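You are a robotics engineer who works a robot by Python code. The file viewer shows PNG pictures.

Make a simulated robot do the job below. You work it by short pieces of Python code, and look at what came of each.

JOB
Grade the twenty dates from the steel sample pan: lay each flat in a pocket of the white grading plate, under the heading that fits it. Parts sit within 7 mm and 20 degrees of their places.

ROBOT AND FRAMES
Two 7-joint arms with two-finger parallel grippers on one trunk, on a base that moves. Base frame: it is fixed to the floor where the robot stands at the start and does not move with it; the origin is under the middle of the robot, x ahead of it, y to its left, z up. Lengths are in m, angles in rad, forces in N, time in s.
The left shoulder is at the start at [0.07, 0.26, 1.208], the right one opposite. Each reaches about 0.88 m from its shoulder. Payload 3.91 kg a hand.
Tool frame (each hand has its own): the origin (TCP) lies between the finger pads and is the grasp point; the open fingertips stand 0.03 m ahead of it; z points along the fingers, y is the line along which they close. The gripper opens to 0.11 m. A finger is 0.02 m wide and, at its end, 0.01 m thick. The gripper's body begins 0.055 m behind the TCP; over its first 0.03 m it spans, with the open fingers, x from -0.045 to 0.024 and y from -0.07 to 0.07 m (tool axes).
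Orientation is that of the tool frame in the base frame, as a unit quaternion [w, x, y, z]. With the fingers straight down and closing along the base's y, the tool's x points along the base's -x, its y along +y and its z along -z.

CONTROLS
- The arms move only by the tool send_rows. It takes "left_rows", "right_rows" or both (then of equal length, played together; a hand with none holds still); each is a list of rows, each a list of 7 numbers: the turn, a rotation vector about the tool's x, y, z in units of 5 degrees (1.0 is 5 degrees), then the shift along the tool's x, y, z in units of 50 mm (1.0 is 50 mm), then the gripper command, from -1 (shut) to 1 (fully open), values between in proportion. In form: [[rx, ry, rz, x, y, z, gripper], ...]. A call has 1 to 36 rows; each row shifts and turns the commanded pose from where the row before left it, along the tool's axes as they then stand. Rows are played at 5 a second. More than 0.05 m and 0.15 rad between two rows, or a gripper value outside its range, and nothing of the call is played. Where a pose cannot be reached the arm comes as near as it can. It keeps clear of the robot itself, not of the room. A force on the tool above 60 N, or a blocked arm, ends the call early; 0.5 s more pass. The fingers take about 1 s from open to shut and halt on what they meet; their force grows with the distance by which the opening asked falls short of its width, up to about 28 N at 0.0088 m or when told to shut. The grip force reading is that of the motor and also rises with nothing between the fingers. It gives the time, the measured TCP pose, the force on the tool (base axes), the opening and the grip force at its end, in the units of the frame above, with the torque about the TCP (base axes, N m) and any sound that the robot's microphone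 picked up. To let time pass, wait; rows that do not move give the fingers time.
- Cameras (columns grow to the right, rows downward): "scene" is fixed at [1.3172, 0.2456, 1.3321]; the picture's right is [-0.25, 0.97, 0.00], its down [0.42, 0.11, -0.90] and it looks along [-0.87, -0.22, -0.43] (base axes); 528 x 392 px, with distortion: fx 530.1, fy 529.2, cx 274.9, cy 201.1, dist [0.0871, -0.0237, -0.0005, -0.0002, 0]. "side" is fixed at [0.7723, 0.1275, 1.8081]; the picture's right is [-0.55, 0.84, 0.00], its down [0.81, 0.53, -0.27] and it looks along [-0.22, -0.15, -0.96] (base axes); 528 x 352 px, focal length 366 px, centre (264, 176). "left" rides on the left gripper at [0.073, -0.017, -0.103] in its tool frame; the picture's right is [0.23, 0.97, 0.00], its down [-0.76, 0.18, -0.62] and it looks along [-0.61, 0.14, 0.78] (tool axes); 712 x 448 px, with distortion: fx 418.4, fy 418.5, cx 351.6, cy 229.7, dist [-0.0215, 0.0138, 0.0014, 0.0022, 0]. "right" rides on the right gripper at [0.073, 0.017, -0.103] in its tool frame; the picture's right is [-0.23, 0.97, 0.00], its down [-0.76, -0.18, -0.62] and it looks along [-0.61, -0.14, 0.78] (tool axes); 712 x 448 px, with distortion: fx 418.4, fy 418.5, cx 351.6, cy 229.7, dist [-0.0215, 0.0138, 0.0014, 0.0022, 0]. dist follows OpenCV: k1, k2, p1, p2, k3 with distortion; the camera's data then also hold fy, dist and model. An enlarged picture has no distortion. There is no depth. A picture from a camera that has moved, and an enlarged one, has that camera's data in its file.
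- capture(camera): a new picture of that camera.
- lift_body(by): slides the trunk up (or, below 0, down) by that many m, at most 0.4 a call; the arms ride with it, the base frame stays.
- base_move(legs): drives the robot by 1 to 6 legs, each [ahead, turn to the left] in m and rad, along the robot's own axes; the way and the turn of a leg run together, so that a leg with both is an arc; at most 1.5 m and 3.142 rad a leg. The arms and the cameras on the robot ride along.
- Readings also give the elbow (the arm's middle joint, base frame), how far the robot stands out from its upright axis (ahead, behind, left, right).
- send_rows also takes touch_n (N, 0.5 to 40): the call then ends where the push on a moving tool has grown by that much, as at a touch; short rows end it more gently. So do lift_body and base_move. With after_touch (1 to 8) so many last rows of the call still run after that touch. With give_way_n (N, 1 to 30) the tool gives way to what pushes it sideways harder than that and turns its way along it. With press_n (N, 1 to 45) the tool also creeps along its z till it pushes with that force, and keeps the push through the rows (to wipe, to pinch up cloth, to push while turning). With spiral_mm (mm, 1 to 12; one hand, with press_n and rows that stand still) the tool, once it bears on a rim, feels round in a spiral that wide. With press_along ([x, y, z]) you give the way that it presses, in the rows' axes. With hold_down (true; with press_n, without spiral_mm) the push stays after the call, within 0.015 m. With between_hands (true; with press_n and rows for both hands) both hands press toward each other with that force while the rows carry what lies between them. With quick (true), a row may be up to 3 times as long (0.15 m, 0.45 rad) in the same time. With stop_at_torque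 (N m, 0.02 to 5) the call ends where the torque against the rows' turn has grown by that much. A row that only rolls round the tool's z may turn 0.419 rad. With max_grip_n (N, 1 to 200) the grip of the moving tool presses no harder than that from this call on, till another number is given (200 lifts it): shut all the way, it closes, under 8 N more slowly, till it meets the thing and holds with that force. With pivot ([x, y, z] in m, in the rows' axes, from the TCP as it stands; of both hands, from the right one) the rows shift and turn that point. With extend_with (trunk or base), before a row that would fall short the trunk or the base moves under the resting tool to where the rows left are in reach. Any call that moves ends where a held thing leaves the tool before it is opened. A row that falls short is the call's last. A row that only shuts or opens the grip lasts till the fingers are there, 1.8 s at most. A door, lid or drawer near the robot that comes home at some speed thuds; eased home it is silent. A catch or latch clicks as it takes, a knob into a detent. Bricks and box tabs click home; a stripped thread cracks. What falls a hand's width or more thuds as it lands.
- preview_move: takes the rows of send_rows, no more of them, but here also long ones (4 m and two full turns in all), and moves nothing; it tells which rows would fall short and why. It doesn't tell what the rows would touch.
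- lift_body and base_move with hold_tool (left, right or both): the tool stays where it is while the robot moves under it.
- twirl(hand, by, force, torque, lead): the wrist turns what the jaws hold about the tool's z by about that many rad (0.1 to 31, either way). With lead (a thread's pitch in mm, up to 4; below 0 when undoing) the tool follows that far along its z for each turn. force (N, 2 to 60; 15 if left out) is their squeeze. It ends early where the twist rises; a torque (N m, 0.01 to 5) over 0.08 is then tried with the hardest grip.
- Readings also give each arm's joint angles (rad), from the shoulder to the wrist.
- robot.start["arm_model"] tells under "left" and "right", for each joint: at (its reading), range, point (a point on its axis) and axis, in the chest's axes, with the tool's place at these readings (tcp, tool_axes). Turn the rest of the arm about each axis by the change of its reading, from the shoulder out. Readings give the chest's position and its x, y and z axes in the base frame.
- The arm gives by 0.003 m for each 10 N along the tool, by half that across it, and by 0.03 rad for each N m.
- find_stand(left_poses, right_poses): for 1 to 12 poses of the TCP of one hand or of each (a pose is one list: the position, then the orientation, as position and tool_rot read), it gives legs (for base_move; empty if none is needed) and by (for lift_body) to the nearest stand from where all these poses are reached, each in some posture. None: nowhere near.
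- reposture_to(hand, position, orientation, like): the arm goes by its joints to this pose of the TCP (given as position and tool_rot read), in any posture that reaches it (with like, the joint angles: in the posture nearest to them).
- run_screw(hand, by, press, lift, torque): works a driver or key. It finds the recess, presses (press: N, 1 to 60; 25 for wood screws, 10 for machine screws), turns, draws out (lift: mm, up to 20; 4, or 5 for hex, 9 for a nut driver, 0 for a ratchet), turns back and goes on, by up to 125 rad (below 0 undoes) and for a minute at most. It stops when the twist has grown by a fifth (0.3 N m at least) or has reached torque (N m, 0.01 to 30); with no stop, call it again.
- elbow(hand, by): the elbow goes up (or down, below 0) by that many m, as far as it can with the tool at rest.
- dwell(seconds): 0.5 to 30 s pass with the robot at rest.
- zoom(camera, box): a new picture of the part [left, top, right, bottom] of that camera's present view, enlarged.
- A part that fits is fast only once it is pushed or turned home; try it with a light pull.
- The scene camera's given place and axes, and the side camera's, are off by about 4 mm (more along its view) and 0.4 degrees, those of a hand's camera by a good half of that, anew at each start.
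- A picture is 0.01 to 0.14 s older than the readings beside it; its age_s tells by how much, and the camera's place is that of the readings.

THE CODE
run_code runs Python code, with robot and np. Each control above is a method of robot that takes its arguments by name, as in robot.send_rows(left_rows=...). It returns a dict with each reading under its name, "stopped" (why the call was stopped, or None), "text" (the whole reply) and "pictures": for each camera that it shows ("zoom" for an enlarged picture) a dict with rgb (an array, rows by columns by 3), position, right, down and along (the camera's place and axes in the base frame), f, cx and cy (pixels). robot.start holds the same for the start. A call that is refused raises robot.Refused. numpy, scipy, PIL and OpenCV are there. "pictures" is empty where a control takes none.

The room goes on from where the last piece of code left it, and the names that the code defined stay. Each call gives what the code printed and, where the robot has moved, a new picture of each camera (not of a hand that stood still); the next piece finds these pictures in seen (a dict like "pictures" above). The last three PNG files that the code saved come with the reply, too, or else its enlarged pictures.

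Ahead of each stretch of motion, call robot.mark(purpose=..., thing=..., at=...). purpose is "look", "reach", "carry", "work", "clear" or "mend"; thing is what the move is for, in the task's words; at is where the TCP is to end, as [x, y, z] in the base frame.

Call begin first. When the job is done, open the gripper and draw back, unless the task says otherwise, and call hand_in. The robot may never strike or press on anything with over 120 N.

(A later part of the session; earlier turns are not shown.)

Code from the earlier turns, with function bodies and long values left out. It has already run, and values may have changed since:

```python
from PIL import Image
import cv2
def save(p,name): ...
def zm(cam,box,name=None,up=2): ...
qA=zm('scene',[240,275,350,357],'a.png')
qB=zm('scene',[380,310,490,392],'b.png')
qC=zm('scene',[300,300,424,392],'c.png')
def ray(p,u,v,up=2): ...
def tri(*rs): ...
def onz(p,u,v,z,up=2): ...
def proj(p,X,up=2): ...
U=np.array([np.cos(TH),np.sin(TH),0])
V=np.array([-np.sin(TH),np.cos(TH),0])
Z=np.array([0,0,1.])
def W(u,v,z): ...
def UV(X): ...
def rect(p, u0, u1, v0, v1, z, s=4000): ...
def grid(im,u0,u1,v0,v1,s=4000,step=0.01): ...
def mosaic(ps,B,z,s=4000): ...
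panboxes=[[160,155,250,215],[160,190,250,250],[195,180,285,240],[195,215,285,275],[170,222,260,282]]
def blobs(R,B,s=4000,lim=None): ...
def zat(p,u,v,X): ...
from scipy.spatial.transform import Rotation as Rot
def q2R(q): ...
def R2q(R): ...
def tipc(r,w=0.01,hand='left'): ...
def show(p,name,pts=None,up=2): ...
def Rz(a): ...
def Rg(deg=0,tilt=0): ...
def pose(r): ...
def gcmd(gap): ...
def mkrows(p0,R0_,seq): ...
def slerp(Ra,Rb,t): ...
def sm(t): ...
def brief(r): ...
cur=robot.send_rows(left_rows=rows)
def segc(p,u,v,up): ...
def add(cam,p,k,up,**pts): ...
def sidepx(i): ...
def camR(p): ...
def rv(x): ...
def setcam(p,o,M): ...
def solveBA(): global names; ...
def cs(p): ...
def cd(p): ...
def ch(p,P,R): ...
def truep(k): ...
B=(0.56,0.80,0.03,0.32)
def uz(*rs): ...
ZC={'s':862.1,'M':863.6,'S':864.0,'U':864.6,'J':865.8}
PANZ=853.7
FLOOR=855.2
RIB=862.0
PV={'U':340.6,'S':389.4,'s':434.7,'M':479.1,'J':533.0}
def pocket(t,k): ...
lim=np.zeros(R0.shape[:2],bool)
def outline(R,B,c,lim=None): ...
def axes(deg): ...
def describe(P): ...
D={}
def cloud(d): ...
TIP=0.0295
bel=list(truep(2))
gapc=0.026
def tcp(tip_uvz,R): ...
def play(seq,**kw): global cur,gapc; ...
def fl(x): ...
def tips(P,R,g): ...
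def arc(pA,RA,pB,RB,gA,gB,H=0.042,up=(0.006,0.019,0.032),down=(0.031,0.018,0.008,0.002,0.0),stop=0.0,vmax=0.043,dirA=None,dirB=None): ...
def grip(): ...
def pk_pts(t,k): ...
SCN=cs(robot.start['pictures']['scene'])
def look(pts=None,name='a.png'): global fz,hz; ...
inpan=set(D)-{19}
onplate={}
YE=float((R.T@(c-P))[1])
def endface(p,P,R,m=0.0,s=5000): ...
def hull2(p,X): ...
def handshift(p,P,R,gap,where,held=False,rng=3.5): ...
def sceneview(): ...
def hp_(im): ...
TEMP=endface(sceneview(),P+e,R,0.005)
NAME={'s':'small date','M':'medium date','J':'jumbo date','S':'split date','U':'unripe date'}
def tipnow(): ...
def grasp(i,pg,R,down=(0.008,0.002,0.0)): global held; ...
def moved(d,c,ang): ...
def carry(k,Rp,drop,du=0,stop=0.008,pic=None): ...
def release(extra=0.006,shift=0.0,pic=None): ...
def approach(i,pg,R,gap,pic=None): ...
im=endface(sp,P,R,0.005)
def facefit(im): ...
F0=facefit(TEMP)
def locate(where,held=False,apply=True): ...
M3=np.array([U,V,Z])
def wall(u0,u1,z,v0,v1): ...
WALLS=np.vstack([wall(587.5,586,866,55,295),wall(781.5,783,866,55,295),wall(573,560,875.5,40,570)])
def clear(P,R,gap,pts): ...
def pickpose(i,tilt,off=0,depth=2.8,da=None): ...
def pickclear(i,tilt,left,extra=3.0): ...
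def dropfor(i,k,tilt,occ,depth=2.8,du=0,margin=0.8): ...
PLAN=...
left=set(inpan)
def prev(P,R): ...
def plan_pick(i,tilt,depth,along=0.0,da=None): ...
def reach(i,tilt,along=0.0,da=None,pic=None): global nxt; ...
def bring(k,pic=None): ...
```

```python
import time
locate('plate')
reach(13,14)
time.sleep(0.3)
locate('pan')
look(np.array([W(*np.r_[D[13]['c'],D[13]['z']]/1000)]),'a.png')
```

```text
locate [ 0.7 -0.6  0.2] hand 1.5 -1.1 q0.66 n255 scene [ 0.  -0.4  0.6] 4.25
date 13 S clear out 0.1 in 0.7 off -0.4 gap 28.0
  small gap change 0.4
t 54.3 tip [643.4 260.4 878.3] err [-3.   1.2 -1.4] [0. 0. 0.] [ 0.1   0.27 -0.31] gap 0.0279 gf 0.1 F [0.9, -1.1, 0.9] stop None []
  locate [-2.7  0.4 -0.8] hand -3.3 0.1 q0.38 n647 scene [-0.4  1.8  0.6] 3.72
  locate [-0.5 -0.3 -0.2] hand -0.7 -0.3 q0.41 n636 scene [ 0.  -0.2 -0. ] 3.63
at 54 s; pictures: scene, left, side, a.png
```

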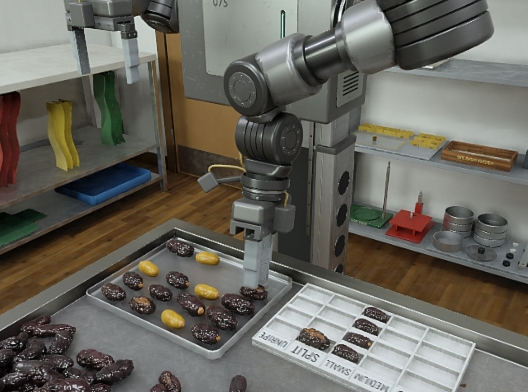

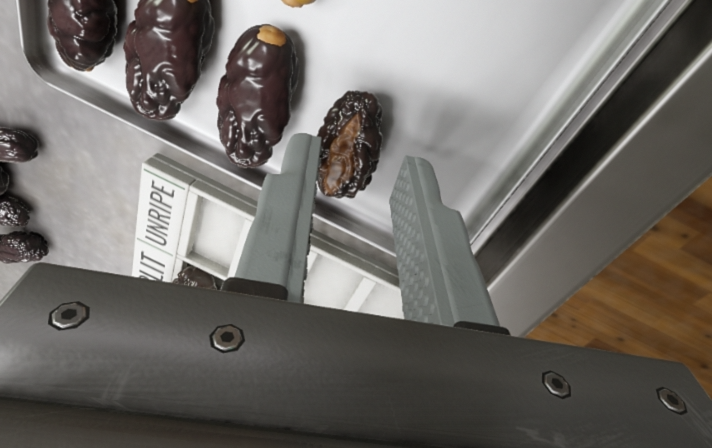

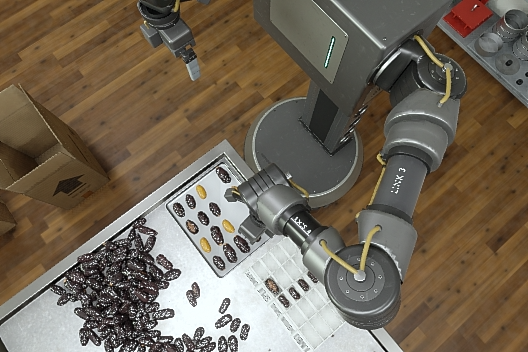

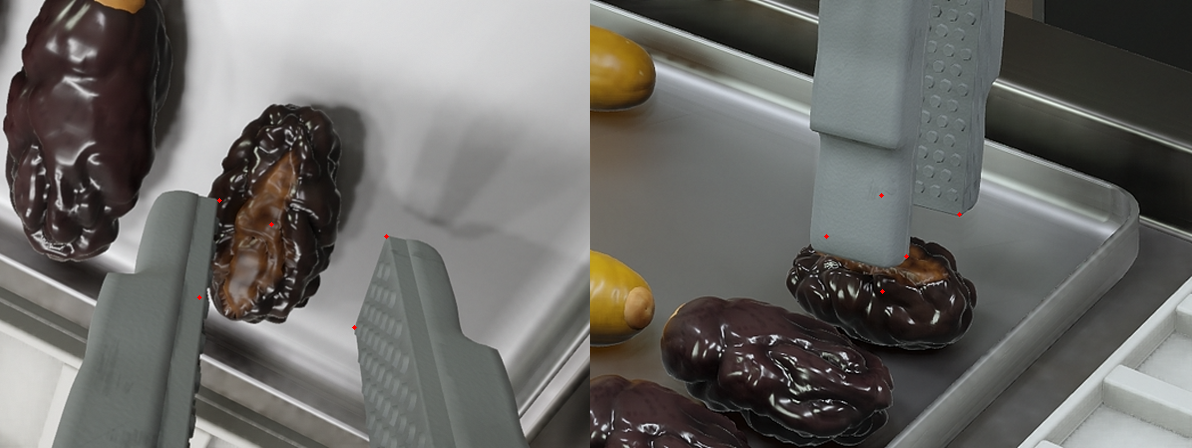

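```python
def locate(where,held=False,apply=True):
    P=bel[0];R=slerp(bel[1],pose(cur)[1],0.4)
    A=np.eye(3)/2.5**2;b=np.zeros(3);info=[]
    hp=ch(zm('left',[60,0,620,352]),P,R);hs=handshift(hp,P,R,cur['left_finger_gap'],where,held,rng=5.0)
    if hs is not None and hs[2]>0.25:
        d=UV(hs[1]-hp['position']);d/=np.linalg.norm(d);M=(np.eye(3)-np.outer(d,d))/(0.35 if hs[3]>80 else 0.8)**2;A+=M;b+=M@hs[0]
    else: A+=np.eye(3)/1.0
    if hs is not None: info='%.1f %.1f q%.2f n%d'%(hs[0][0],hs[0][1],hs[2],hs[3])
    sp=sceneview();ix,iy,q=facefit(endface(sp,P,R,0.005))
    s=UV(-(ix-F0[0])*0.2*R[:,0]+(iy-F0[1])*0.2*R[:,2]);d=UV(P-0.067*R[:,2]+YE*R[:,1]-sp['position']);d/=np.linalg.norm(d)
    if q>1.6: M=(np.eye(3)-np.outer(d,d))/0.45**2;A+=M;b+=M@s
    e=np.linalg.solve(A,b);etip=e+UV((R[:,2]-bel[1][:,2])*TIP)*1000
    print('  locate',np.round(etip,1),'hand',info,'scene',np.round(s,1),round(q,2))
    if apply: bel[0]=P+W(*etip/1000)
    return etip
def approach(i,pg,R,gap,pic=None):
    robot.mark(purpose='reach',thing=NAME[D[i]['t']],at=fl(pg))
    play(arc(*bel,pg,R,gapc,gap,stop=0.018))
    e=locate('pan')
    if pic: look(np.array([W(*np.r_[D[i]['c'],D[i]['z']]/1000)]),pic)
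    assert np.abs(e).max()<4.5
bring(2,pic='a.png')
```

```text
t 56.0 tip [647.7 261.2 860.8] err [ 2.2  2.1 -0.7] [0. 0. 0.] [-0.31 -0.08  0.29] gap 0.0214 gf 4.7 F [0.9, -0.4, 0.5] stop None []
  locate [-0.  -0.2 -0.6] hand -0.4 -0.4 q0.35 n574 scene [ 0.2 -0.4 -0.6] 3.98
  in hand [-0.9 -0.5 -3.8] W 25.4
  drop 7.5
t 58.5 tip [661.9 388.5 877.3] err [ 0.8  1.6 -0.4] [0. 0. 0.] [-0.1  -0.47  0.28] gap 0.0214 gf 4.6 F [0.3, -0.9, -0.4] stop None []
  locate [2.3 1.1 0.7] hand 2.6 0.8 q0.65 n233 scene [-0.   1.2 -0. ] 4.2
at 58 s; pictures: scene, left, side, a.png
```

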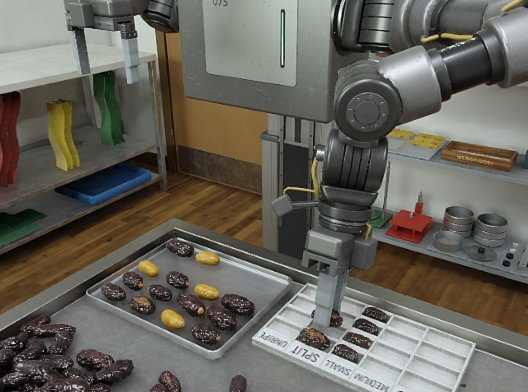

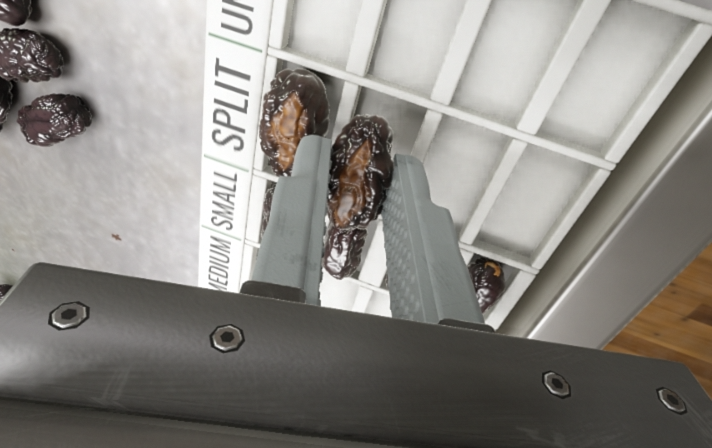

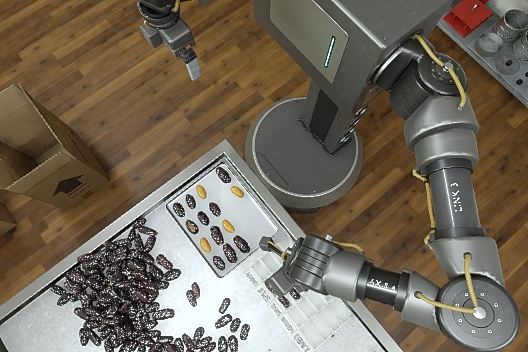

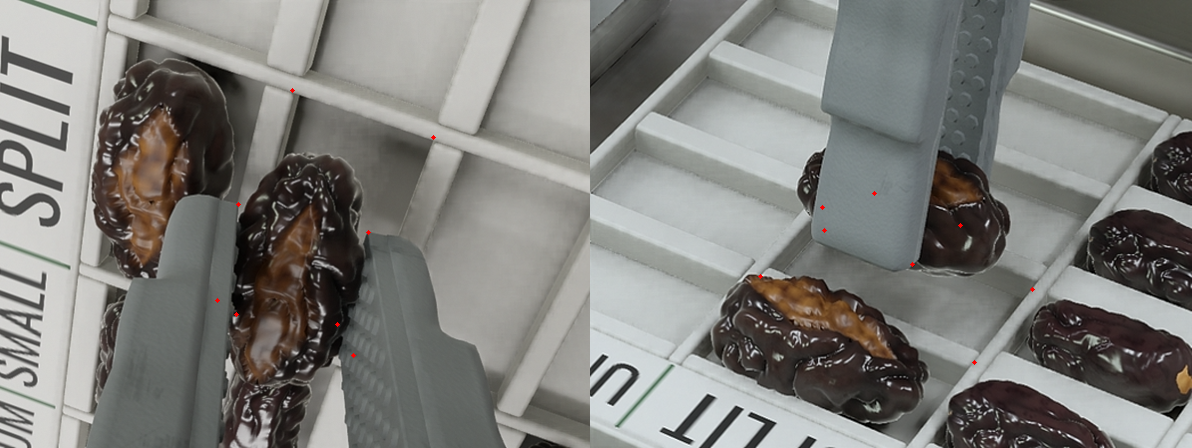

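```python
release(0.0055,pic='a.png')
locate('plate')
```

```text
t 59.2 tip [661.9 388.5 869.3] err [-2.2  1.7 -0.5] [0. 0. 0.] [-0.1  -0.47  0.28] gap 0.0214 gf 4.8 F [-0.7, 0.1, -0.6] stop None []
t 59.8 tip [661.9 388.5 869.3] err [-2.   1.7 -0.7] [0. 0. 0.] [-0.1  -0.47  0.28] gap 0.0271 gf 0.0 F [0.0, 0.6, 0.1] stop None []
  locate [ 0.9 -0.7  1.4] hand 1.2 -0.8 q0.69 n228 scene [-0.4 -0.   1.6] 3.25
at 60 s; pictures: scene, left, side, a.png
```

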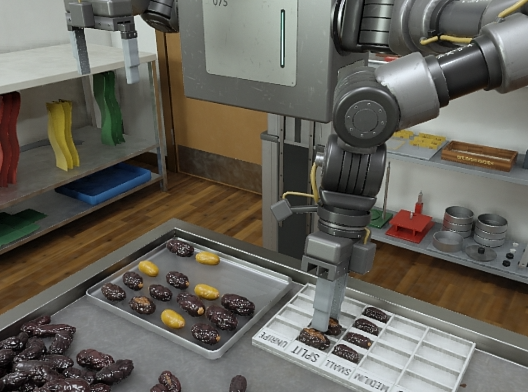

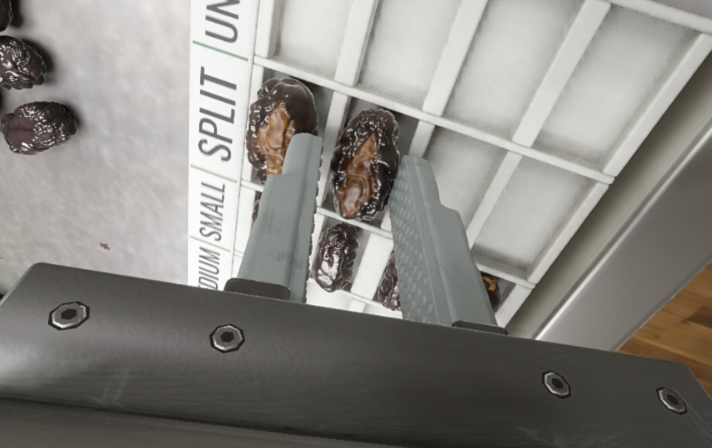

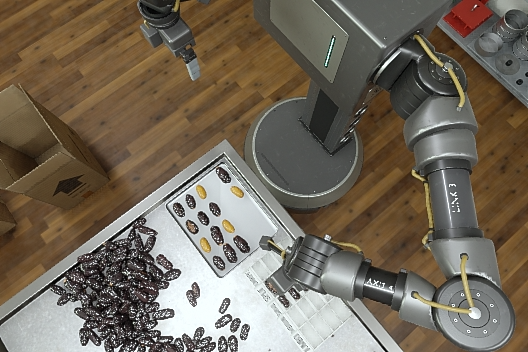

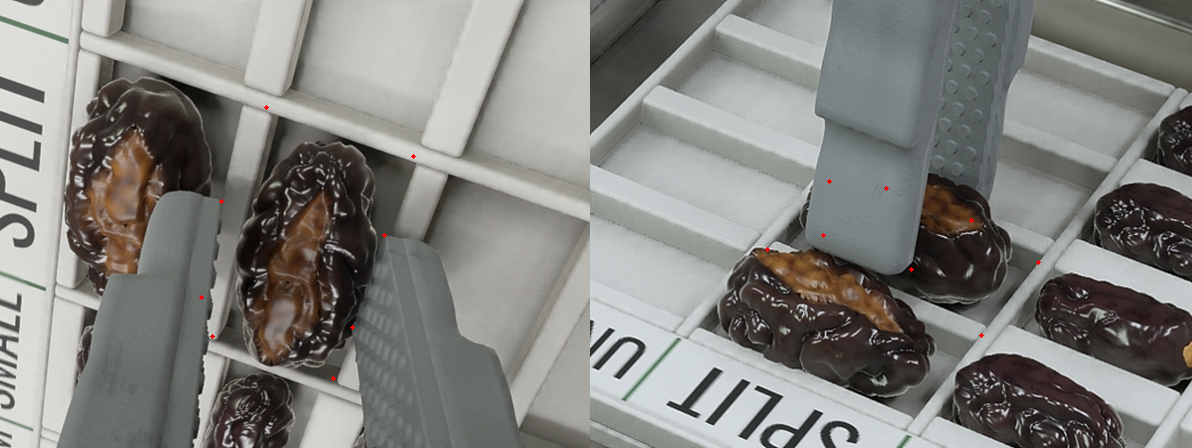

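```python
def outl(p,name,ds,up=2):
    im=cv2.resize(p['rgb'],None,fx=up,fy=up,interpolation=cv2.INTER_CUBIC)
    for d in ds:
        X=d['cl']@M3/1000
        if ((X-p['position'])@p['along']).min()>0.02: cv2.polylines(im,[(hull2(p,X)*up).astype(np.int32)],True,(0,255,0),1)
    Image.fromarray(im).save(name)
look(pk_pts('S',2),'a.png');outl(hz,'a.png',onplate.values(),1);outl(fz,'b.png',onplate.values(),1.5)
```

```text
at 60 s; pictures: a.png, b.png
```

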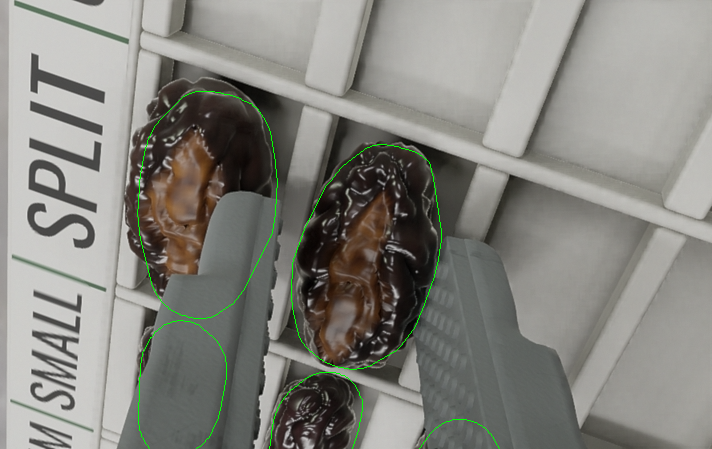

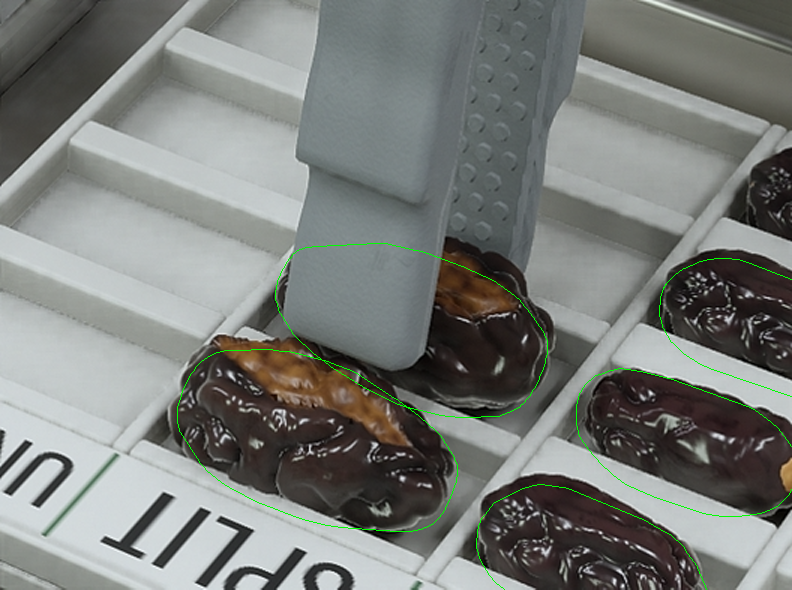

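```python
def release(extra=None,pic=None,ff=(-0.4,0.6,0)):
    d=D[held['i']];pp,Rp=held['pp']+W(*np.array(ff)/1000),held['Rp'];g=max(held['gap']+0.004,(d['Wd']+1.3)/1000) if extra is None else held['gap']+extra
    play([(pp+Z*0.002,Rp,0),(pp,Rp,0)])
    assert np.linalg.norm(cur['left_force'])<5,'touching'
    robot.mark(purpose='clear',thing=NAME[d['t']],at=fl(pp))
    play([(pp,Rp,g)])
    onplate[(d['t'],held['k'])]=moved(d,pocket(d['t'],held['k']),0)
    locate('plate')
    if pic: look(None,pic,onplate.values())
def look(pts=None,name='a.png',ds=()):
    global hz,fz
    tp=tips(*bel,cur['left_finger_gap']);P=tp if pts is None else np.vstack([tp,pts])
    hz=ch(zm('left',[220,40,500,260]),*bel)
    x,y=proj(SCN,tp.mean(0),1);y=min(y,392-34)
    fz=cs(zm('scene',[int(x-45),int(y-33),int(x+45),int(y+34)]))
    ims=[]
    for p in (hz,fz):
        s=448/p['rgb'].shape[0];im=cv2.resize(p['rgb'],None,fx=s,fy=s,interpolation=cv2.INTER_CUBIC)[:448]
        for x,y in proj(p,P,s):
            if abs(x)<1e4 and abs(y)<1e4: cv2.circle(im,(int(round(x)),int(round(y))),2,(255,0,0),-1)
        for d in ds:
            X=d['cl']@M3/1000
            if ((X-p['position'])@p['along']).min()>0.02: cv2.polylines(im,[(hull2(p,X)*s).astype(np.int32)],True,(0,255,0),1)
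        ims.append(im)
    Image.fromarray(np.hstack([ims[0][:,60:-60],ims[1]])).save(name)
reach(17,-14,da=-1,pic='a.png')
bring(3,pic='b.png')
```

```text
date 17 U clear out 0.5 in 1.1 off 0.0 gap 24.0
  small gap change -2.9
t 62.8 tip [613.6 146.5 879. ] err [-1.9  0.8 -2.3] [0. 0. 0.] [-0.17 -0.13 -0.03] gap 0.0228 gf 0.0 F [0.1, -0.3, 0.1] stop None []
  locate [-2.4 -0.1 -1. ] hand -2.2 -0.6 q0.52 n626 scene [-0.3  2.2  0.8] 3.54
t 64.2 tip [609.3 145.6 861.5] err [ 0.8  0.3 -0. ] [0. 0. 0.] [-0.12 -0.04 -0.12] gap 0.0209 gf 4.5 F [-0.2, 0.9, 2.3] stop None []
  locate [-0.1 -1.2  0.4] hand 0.0 -1.2 q0.39 n467 scene [ 0.4 -0.3  1.2] 2.73
  in hand [-0.9 -0.8 -3. ] W 21.4
  drop 5.0
t 67.4 tip [691.2 339.7 876.2] err [ 0.1  2.7 -0.6] [0. 0. 0.] [ 0.01 -0.2   0.12] gap 0.0205 gf 4.1 F [0.8, -1.1, -0.4] stop None []
  locate [1.3 2.4 0.5] hand 1.8 2.4 q0.57 n172 scene [0.3 2.4 1.2] 2.68
at 67 s; pictures: scene, left, side, a.png, b.png
```

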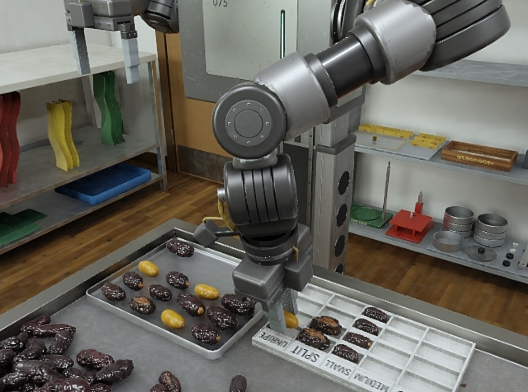

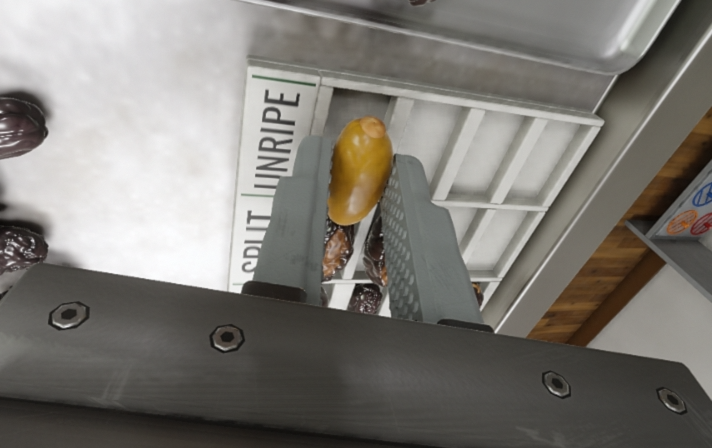

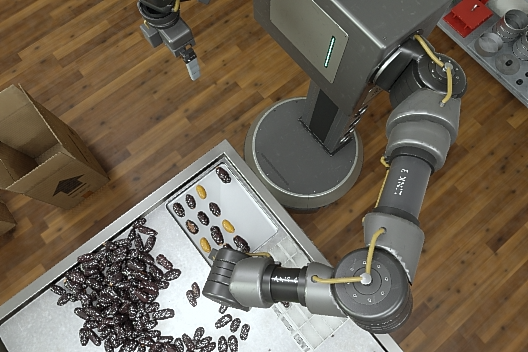

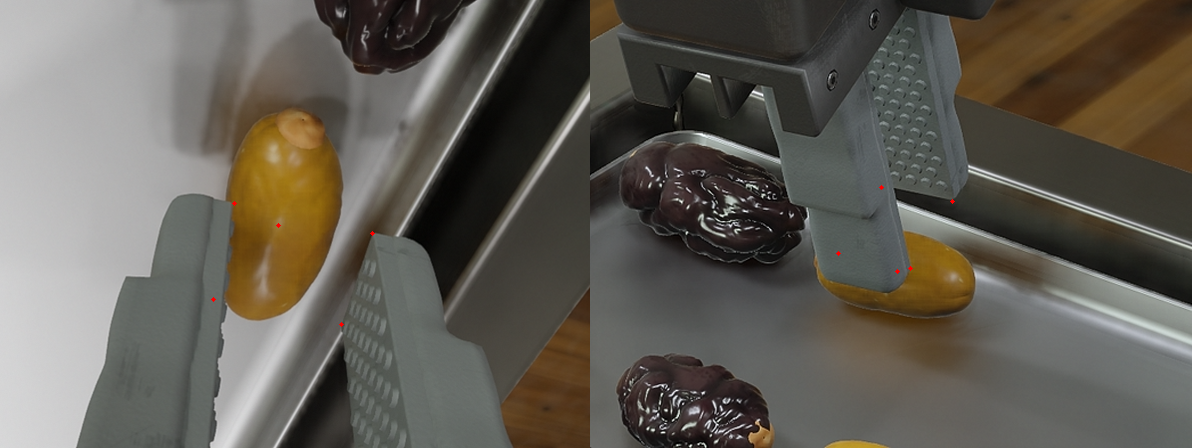

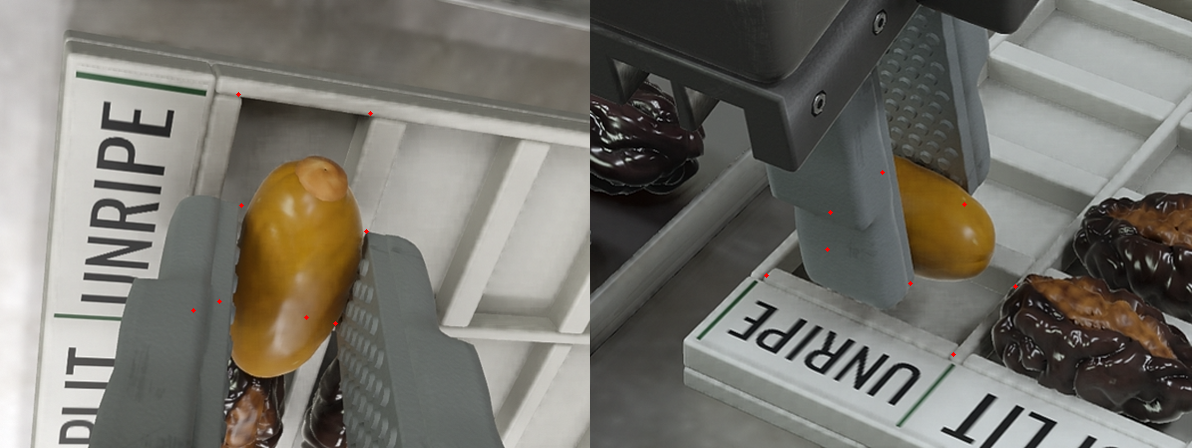

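```python
def grasp(i,pg,R,down=(0.008,0.002,0.0)):
    global held
    pg=pg+W(0,0.0005,0)
    play([(pg-R[:,2]*h,R,gapc) for h in down]+[(pg,R,0.0)],max_grip_n=4)
    inpan.discard(i);d=D[i]
    locate('pan',held=d['L']/2000+0.002)
    o=bel[1].T@(W(*np.r_[d['cb'] if i!=16 else d['c'],d['z']]/1000)-bel[0]);print('  in hand',np.round(o*1000-[0,0,29.5],1),'W',round(d['Wd'],1));o[1]=0
    held=dict(i=i,o=o,gap=cur['left_finger_gap'])
    assert d['Wd']-7<cur['left_finger_gap']*1000<d['Wd']+1,'odd grip'
release(0.005,pic='a.png')
reach(11,14)
bring(2)
release(0.0045,pic='b.png')
```

```text
t 68.2 tip [690.8 340.3 868.2] err [-0.8  0.4 -0.8] [0. 0. 0.] [-0.33 -0.25 -0.  ] gap 0.0205 gf 4.4 F [0.9, -0.2, 0.4] stop None []
t 68.8 tip [690.8 340.3 868.2] err [-0.7  0.3 -0.3] [0. 0. 0.] [-0.23 -0.31  0.06] gap 0.0252 gf 0.0 F [-1.1, 0.6, 1.8] stop None []
  locate [-1.3 -0.7  1.1] hand -2.4 0.0 q0.55 n179 scene [0.8 1.  3.3] 2.61
date 11 U clear out 1.9 in 2.5 off 0.0 gap 26.7
  small gap change 0.8
t 71.9 tip [680.7  87.1 879. ] err [ 2.   0.8 -2.5] [0. 0. 0.] [0.08 0.06 0.01] gap 0.0256 gf 0.0 F [0.3, -0.3, 0.4] stop None []
  locate [ 1.1  0.5 -1.8] hand 0.6 -0.4 q0.38 n870 scene [ 0.5 -0.3 -2.3] 5.29
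t 73.5 tip [685.   87.  861.5] err [-1.3 -0.1  0.1] [0. 0. 0.] [0.15 0.15 0.01] gap 0.0207 gf 5.0 F [-0.9, -0.5, 0.8] stop None []
  locate [-1.4 -1.2 -0. ] hand -1.2 -1.4 q0.41 n659 scene [-0.2  0.6  1.2] 5.16
  in hand [-0.9 -1.2 -2.9] W 21.3
  drop 4.75
t 76.7 tip [661.8 339.7 876. ] err [ 0.7  1.9 -1.9] [0. 0. 0.] [-0.21 -0.25  0.32] gap 0.0207 gf 5.5 F [0.3, -0.5, 0.1] stop None []
  locate [-0.1  1.  -0.3] hand -0.4 1.2 q0.59 n108 scene [ 0.2  0.6 -0.8] 4.0
t 77.4 tip [661.4 340.3 868. ] err [ 0.6  0.1 -0.3] [0. 0. 0.] [-0.3  -0.19  0.31] gap 0.0207 gf 5.3 F [-0.2, 0.2, 0.4] stop None []
t 78.0 tip [661.4 340.3 868. ] err [ 0.7  0.  -0.5] [0. 0. 0.] [-0.3  -0.19  0.31] gap 0.0254 gf 0.0 F [0.0, -0.4, -0.5] stop None []
  locate [ 0.  -0.4  0.4] hand -0.4 0.2 q0.65 n112 scene [ 0.1 -1.  -0.2] 4.01
at 78 s; pictures: scene, left, side, a.png, b.png
```

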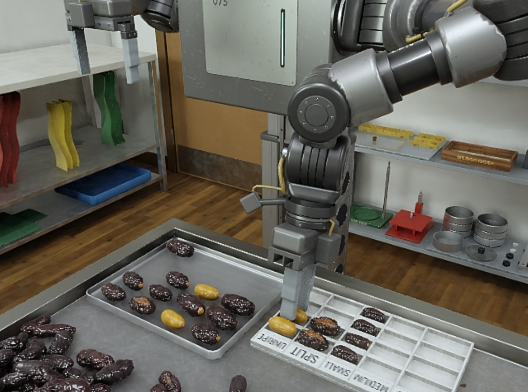

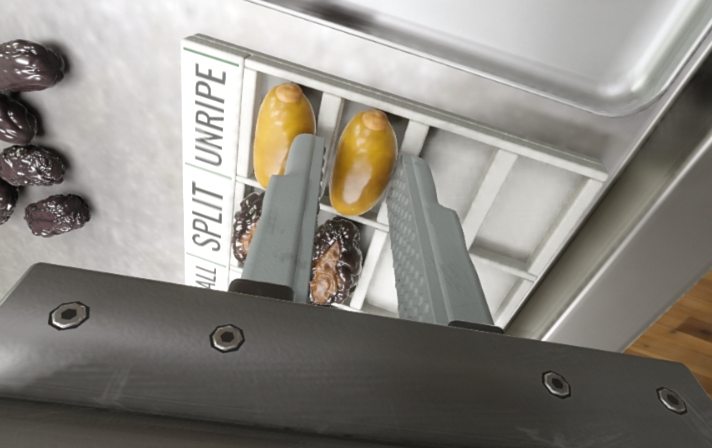

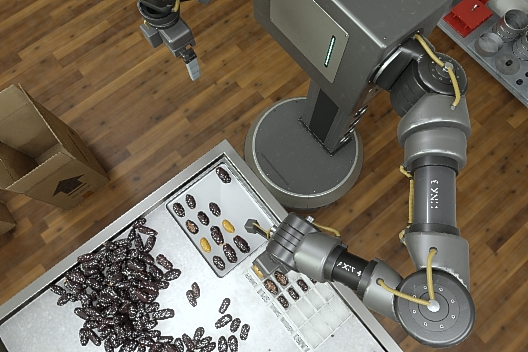

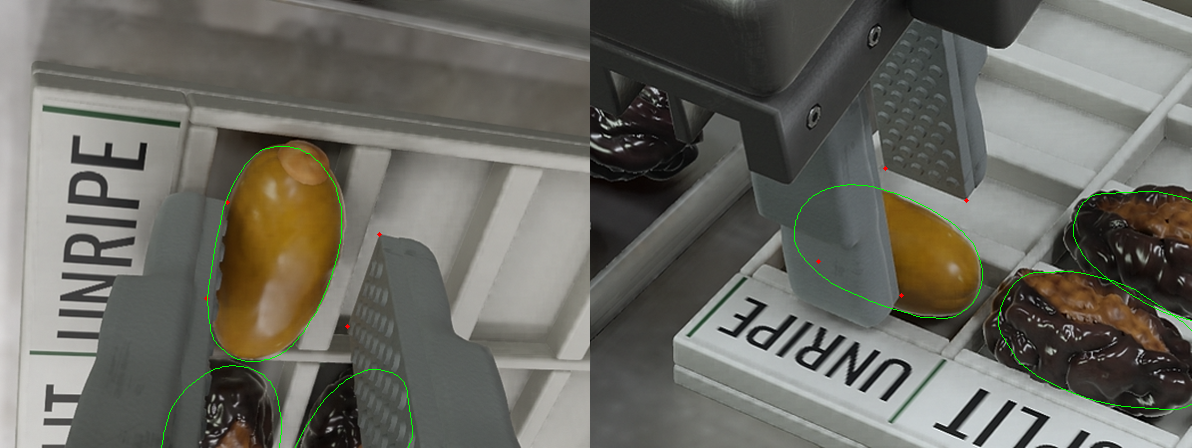

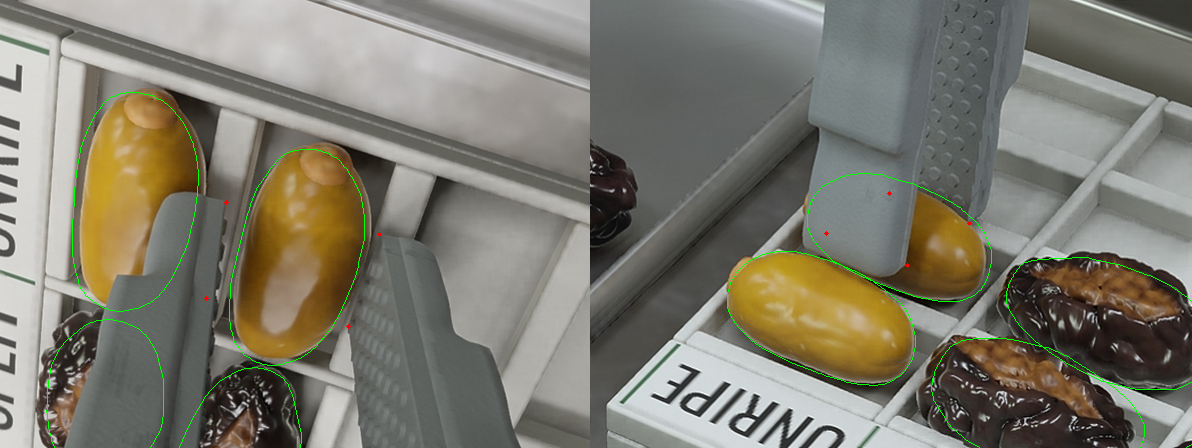

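```python
def platecheck(verbose=True):
    out=[]
    news={'A':(cs(qA),cs(zm('scene',[240,275,350,357]))),'B':(cs(qB),cs(zm('scene',[380,310,490,392]))),'C':(cs(qC),cs(zm('scene',[300,300,424,392])))}
    for key,(u0,u1,v0,v1) in [('A',(712,731,320,362)),('C',(712,731,417,452)),('C',(712,729,457,495)),('B',(596,660,505,560))]:
        a,b=news[key];m=6
        A_=rect(a,u0/1e3,u1/1e3,v0/1e3,v1/1e3,0.8622,8000).mean(2).astype(np.float32);B_=rect(b,(u0-m)/1e3,(u1+m)/1e3,(v0-m)/1e3,(v1+m)/1e3,0.8622,8000).mean(2).astype(np.float32)
        r=cv2.matchTemplate(B_,A_,cv2.TM_CCOEFF_NORMED);iy,ix=np.unravel_index(r.argmax(),r.shape)
        out.append(((u0+u1)/2,(v0+v1)/2,m-iy/8,m-ix/8,r.max()))
    out=np.array(out)
    if verbose: print(np.round(out,2))
    return out
pc=platecheck()
Image.new('RGB',(8,8)).save('a.png')
```

```text
[[721.5  341.     0.25  -0.12   0.97]
 [721.5  434.5   -1.12  -0.12   0.97]
 [720.5  476.    -1.75  -0.12   0.92]
 [628.   532.5   -2.38  -1.5    0.97]]
at 78 s; pictures: a.png
```

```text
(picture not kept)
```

```python
PT=np.zeros(3)
def pocket(t,k):
    c=np.array([599.3+30.8*k-(PV[t]-435)*0.002,PV[t]])
    return c+PT[:2]+PT[2]*np.array([-(c[1]-440),c[0]-650])
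def pk_pts(t,k):
    c=pocket(t,k);hw={'U':12.1,'S':12.9,'s':10.3,'M':12.2,'J':14.2}[t];hl={'U':22.1,'S':24,'s':18.6,'M':23.1,'J':28.2}[t]
    return np.array([W((c[0]+a*hw-PT[2]*b*hl)/1000,(c[1]+b*hl+PT[2]*a*hw)/1000,RIB/1000) for a in(-1,1) for b in(-1,1)])
def updateplate(pc=None):
    pc=platecheck(False) if pc is None else pc;pc=pc[pc[:,4]>0.85]
    if len(pc)<2 or np.ptp(pc[:,1])<80: print('plate not seen',np.round(pc,2));return
    A=[];b=[]
    for u,v,du,dv,q in pc: A+=[[1,0,-(v-440)],[0,1,u-650]];b+=[du,dv]
    PT[:]=np.linalg.lstsq(np.array(A),np.array(b),rcond=None)[0];print('plate',np.round(PT[:2],2),round(np.degrees(PT[2]),2),len(pc))
    for (t,k),d in onplate.items():
        s=pocket(t,k)-d['c'];d['cl']=d['cl']+np.r_[s,0];d['c']=d['c']+s
updateplate(pc)
def dropfor(i,k,tilt,occ,depth=2.8,du=0,margin=0.8):
    d=D[i];R=Rg(0,tilt);c=pocket(d['t'],k)+[du,0];hw={'U':12.1,'S':12.9,'M':12.2,'J':14.2}[d['t']]
    ribs=np.array([(u,v,RIB+0.9) for u in np.arange(583,732,.5) for v in (c[1]-8,c[1],c[1]+8) if min(abs(u-pocket(d['t'],j)[0]) for j in range(4))>=hw])
    ob=np.vstack([WALLS,ribs]+[(onplate[(d['t'],j)] if (d['t'],j) in onplate else moved(d,pocket(d['t'],j),0))['cl'] for j in occ])
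    for drop in np.arange(0.5,20,.25):
        P=W(*np.r_[c,d['z']+FLOOR-PANZ+drop]/1000)-R[:,2]*(TIP-depth/1000)
        if min(clear(P,R,(d['Wd']+e)/1000,ob) for e in((-0.7,3.5) if d['t']=='U' else (-3.3,1.3)))>margin: return float(drop)
def bring(k,pic=None):
    i,P,R,tilt=nxt;d=D[i]
    grasp(i,P,R)
    depth=29.5-held['o'][2]*1000
    drop=dropfor(i,k,tilt,[j for j in range(4) if (d['t'],j) in onplate],depth,margin=0.9);print('  drop',drop)
    da={'J':-1,'M':1,'S':1,'U':0.7}[d['t']]*(-1 if i==2 else 1)
    carry(k,Rg(da*0.5+np.degrees(PT[2]),tilt),drop,pic=pic)
for al,da in((0,0.7),(2,0),(2,-2),(-2,0),(3,-3)): print(al,da,end=' ');plan_pick(10,14,3.2,al,da)
reach(10,14,along=2,da=-2,pic='a.png')
updateplate()
```

```text
plate [-1.17 -1.14] 0.81 4
0 0.7 date 10 U clear out -1.1 in 0.3 off -0.8 gap 24.0
2 0 date 10 U clear out -0.6 in 0.3 off -0.8 gap 24.0
2 -2 date 10 U clear out -0.5 in 0.3 off -0.8 gap 24.0
-2 0 date 10 U clear out -1.6 in 0.7 off -0.4 gap 24.0
3 -3 date 10 U clear out -0.4 in 0.3 off -0.8 gap 24.0
date 10 U clear out -0.5 in 0.3 off -0.8 gap 24.0
  small gap change -1.2
t 80.3 tip [680.9 205.1 878.8] err [ 0.6  0.1 -1.1] [0. 0. 0.] [-0.05  0.04 -0.04] gap 0.0254 gf 0.2 F [0.1, 0.7, 0.0] stop None []
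  locate [-0.6 -0.7 -0.4] hand -0.8 -1.0 q0.54 n926 scene [ 0.  -0.2  0. ] 4.06
plate [-1.29 -1.14] 0.81 4
at 80 s; pictures: scene, left, side, a.png
```

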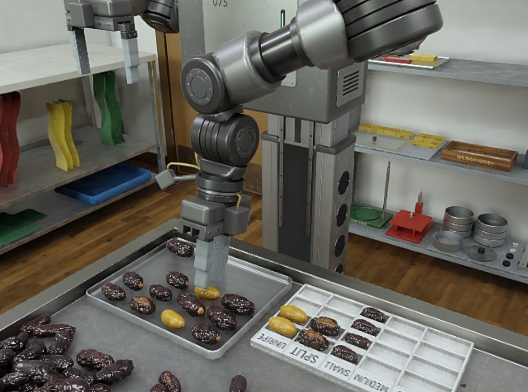

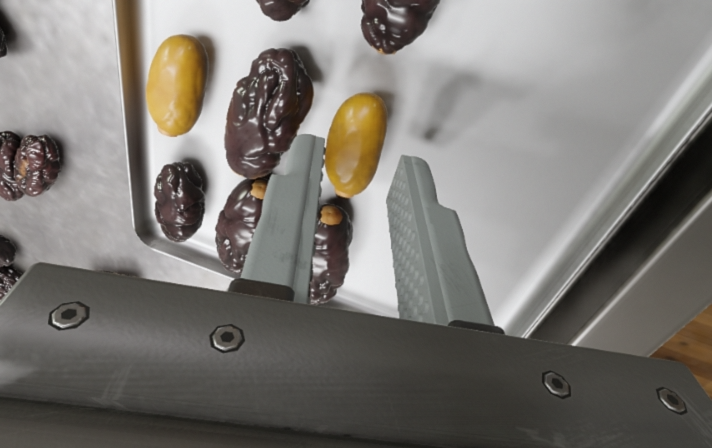

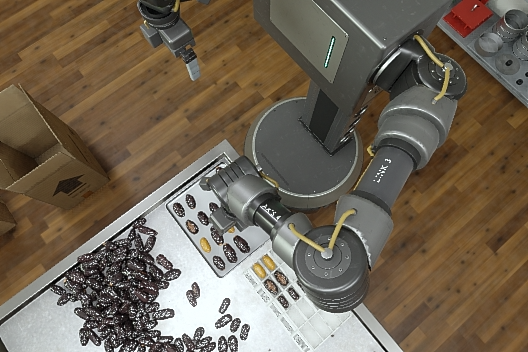

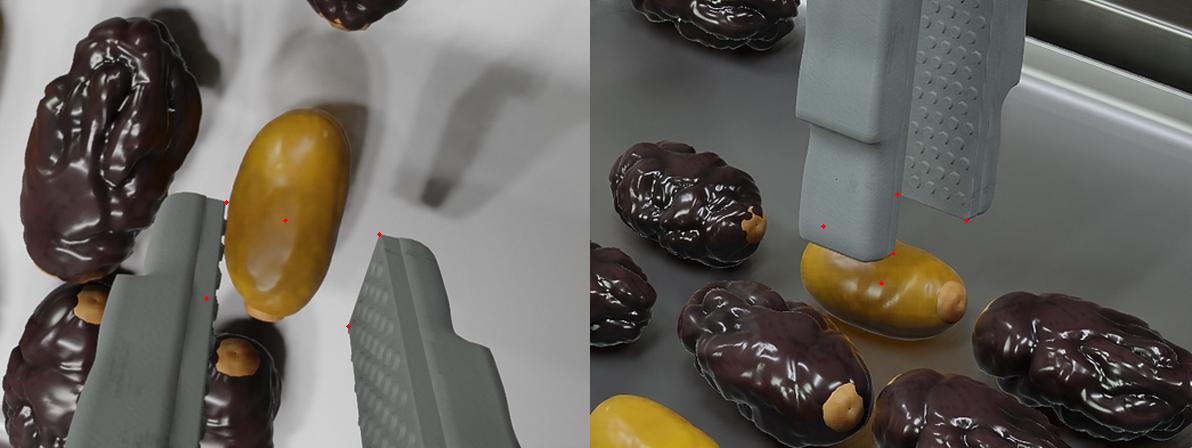

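```python
def refine(i,tilt,depth,along,da):
    g=cur['left_finger_gap'];ex=g*1000-D[i]['Wd'];ob=np.vstack([WALLS]+[D[j]['cl'] for j in inpan if j!=i]);best=None
    for off in sorted(np.arange(-2.4,2.41,.2),key=abs):
        P,R=pickpose(i,tilt,off,depth,da);P=P-R[:,0]*along/1000
        co=clear(P,R,g,ob);ci=ex/2-abs(off);c=min(co+0.8,ci,1.5)
        if best is None or c>best[0]+0.05: best=(c,P,R,co,ci,off)
    print('  refined out %.1f in %.1f off %.1f'%best[3:]);return best[1:3]
def reach(i,tilt,along=0.0,da=None,pic=None):
    global nxt,gapc
    depth={'U':3.0,'M':2.5,'S':3.0,'J':3.6}[D[i]['t']] if tilt==0 else 3.2
    P,R,g=plan_pick(i,tilt,depth,along,da)
    if abs(g-gapc)<0.0032:
        if g>gapc+0.0008: g=gapc+0.0032
        elif gapc-0.0032>(D[i]['Wd']+1.8)/1000 and g<gapc-0.0015: g=gapc-0.0032
        else: g=gapc
    approach(i,P,R,g,pic);P,R=refine(i,tilt,depth,along,da);nxt=(i,P,R,tilt)
    updateplate()
gapc=0.0252
P,R=refine(10,14,3.2,2,-2);nxt=(10,P,R,14)
bring(1,pic='a.png')
```

```text
refined out -0.6 in 0.4 off -1.6
t 81.9 tip [684.5 205.7 861.1] err [ 1.8  1.3 -0.9] [0. 0. 0.] [-0.05  0.04 -0.04] gap 0.0205 gf 3.5 F [0.5, 0.0, 1.6] stop None []
  locate [ 0.1 -0.2 -0.3] hand 0.0 -0.4 q0.50 n770 scene [ 0.   0.  -0.2] 3.51
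  in hand [ 2.3 -1.6 -3.5] W 21.4
  drop 6.5
t 84.5 tip [631.2 341.5 877.2] err [ 2.4  2.1 -0.8] [0. 0. 0.] [-0.05  0.04 -0.12] gap 0.0205 gf 3.6 F [-0.9, 0.8, -0.2] stop None []
  locate [ 0.8  0.6 -0.7] hand 0.6 0.6 q0.78 n72 scene [ 0.3  0.2 -1.2] 4.23
at 85 s; pictures: scene, left, side, a.png
```

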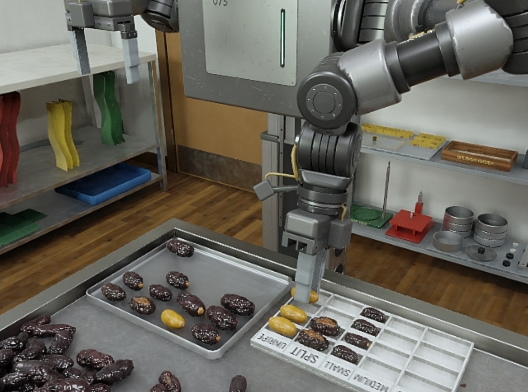

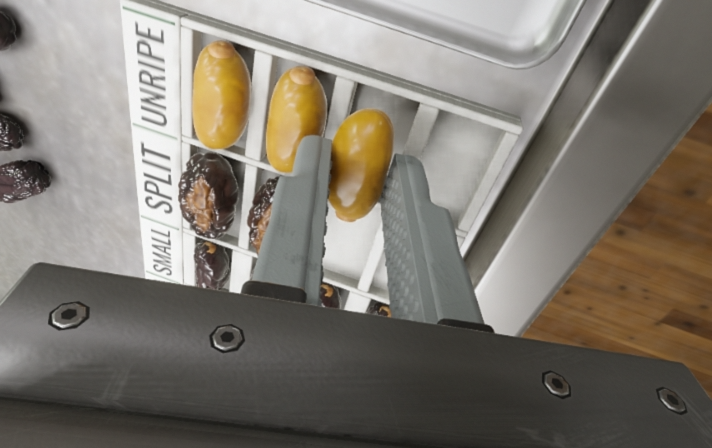

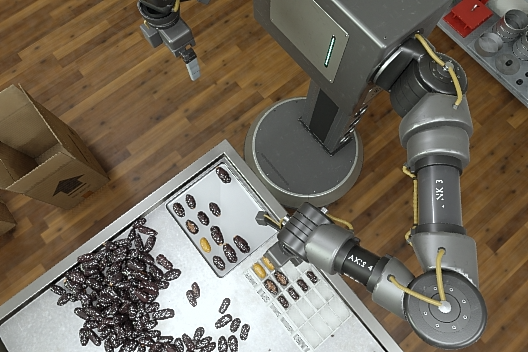

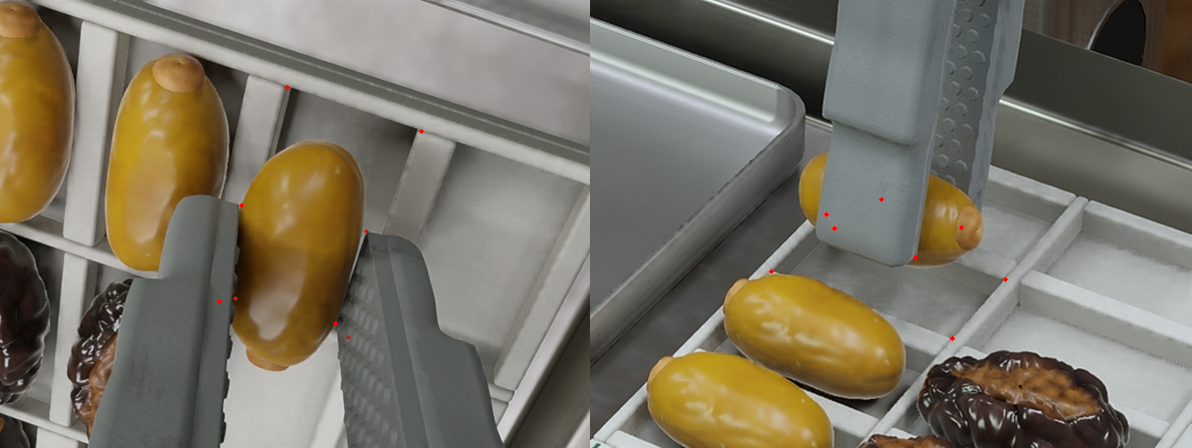

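```python
def updatepan():
    pics=[cd(zm('side',b)) for b in panboxes];msg=[]
    for t in {D[i]['t'] for i in inpan}:
        R_=mosaic(pics,B,ZC[t]/1000)
        for i in inpan:
            if D[i]['t']!=t: continue
            P=outline(R_,B,D[i]['c'],lim)
            if P is None: msg.append('%d not seen'%i);continue
            d=describe(P);o=D[i]
            if abs(d['L']-o['L'])>2 or abs(d['Wd']-o['Wd'])>1.2: msg.append('%d hidden/odd L%.1f W%.1f'%(i,d['L'],d['Wd']));continue
            if np.linalg.norm(d['c']-o['c'])>0.3 or abs(d['ang']-o['ang'])>1:
                msg.append('%d moved %s %.1f'%(i,np.round(d['c']-o['c'],1),d['ang']-o['ang']));d['t']=t;d['z']=ZC[t];d['cl']=cloud(d);D[i]=d
    print('pan:',msg)
release(0.0045,pic='a.png')
updatepan()
reach(9,0)
bring(3)
release(pic='b.png')
updatepan()
```

```text
t 85.2 tip [630.8 342.1 869.2] err [ 1.6  1.2 -0.1] [0. 0. 0.] [-0.05  0.04 -0.12] gap 0.0205 gf 3.6 F [-1.0, 0.1, -0.1] stop None []
t 86.1 tip [630.8 342.1 869.2] err [ 0.6 -0.6  1.1] [0. 0. 0.] [-0.05  0.04 -0.12] gap 0.0248 gf 0.1 F [0.4, -0.3, 0.7] stop None []
  locate [-0.  -0.9  0.8] hand 0.0 -0.4 q0.80 n85 scene [-0.1 -1.2  0.6] 4.14
pan: ['8 moved [0.4 0. ] 0.3']
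date 9 M clear out 1.4 in 2.0 off 0.0 gap 28.4
t 88.9 tip [684.5 145.2 879.1] err [ 2.  -0.1  0.6] [0. 0. 0.] [0.   0.   0.24] gap 0.0286 gf 0.0 F [-0.2, 0.3, 0.1] stop None []
  locate [0.2 0.2 1. ] hand 0.4 0.6 q0.52 n789 scene [0.  0.2 1. ] 3.62
  refined out 1.1 in 2.3 off 0.0
plate [-1.29 -1.14] 0.81 4
t 91.7 tip [684.5 145.7 861.1] err [1.1 2.9 0.1] [0. 0. 0.] [-0.07 -0.09  0.24] gap 0.0191 gf 4.4 F [0.4, 0.3, 0.7] stop None []
  locate [0.1 1.  0.1] hand 0.2 1.0 q0.48 n744 scene [0.1 1.2 0.2] 4.14
  in hand [ 1.5  0.  -2.4] W 24.0
  drop 1.25
t 95.5 tip [689.7 480.  872. ] err [ 0.2  1.1 -2.4] [0. 0. 0.] [-0.2  -0.28  0.02] gap 0.0191 gf 3.6 F [0.2, 0.2, 0.2] stop None []
  locate [-1.5 -0.7 -1.5] hand -0.8 -1.4 q0.54 n196 scene [ 0.  -0.2 -0.6] 3.34
t 96.2 tip [689.3 480.6 864. ] err [0.8 2.3 0.5] [0. 0. 0.] [-0.2  -0.28  0.02] gap 0.0191 gf 4.3 F [-0.3, -0.9, 0.7] stop None []
t 97.4 tip [689.3 480.6 864. ] err [1.3 2.4 0.9] [0. 0. 0.] [-0.2  -0.28  0.02] gap 0.0269 gf 0.0 F [0.2, 0.2, 0.2] stop None []
  locate [-0.1  0.1  0.3] hand -0.4 0.4 q0.59 n180 scene [-0.   0.2  0.4] 3.76
pan: []
at 97 s; pictures: scene, left, side, a.png, b.png
```

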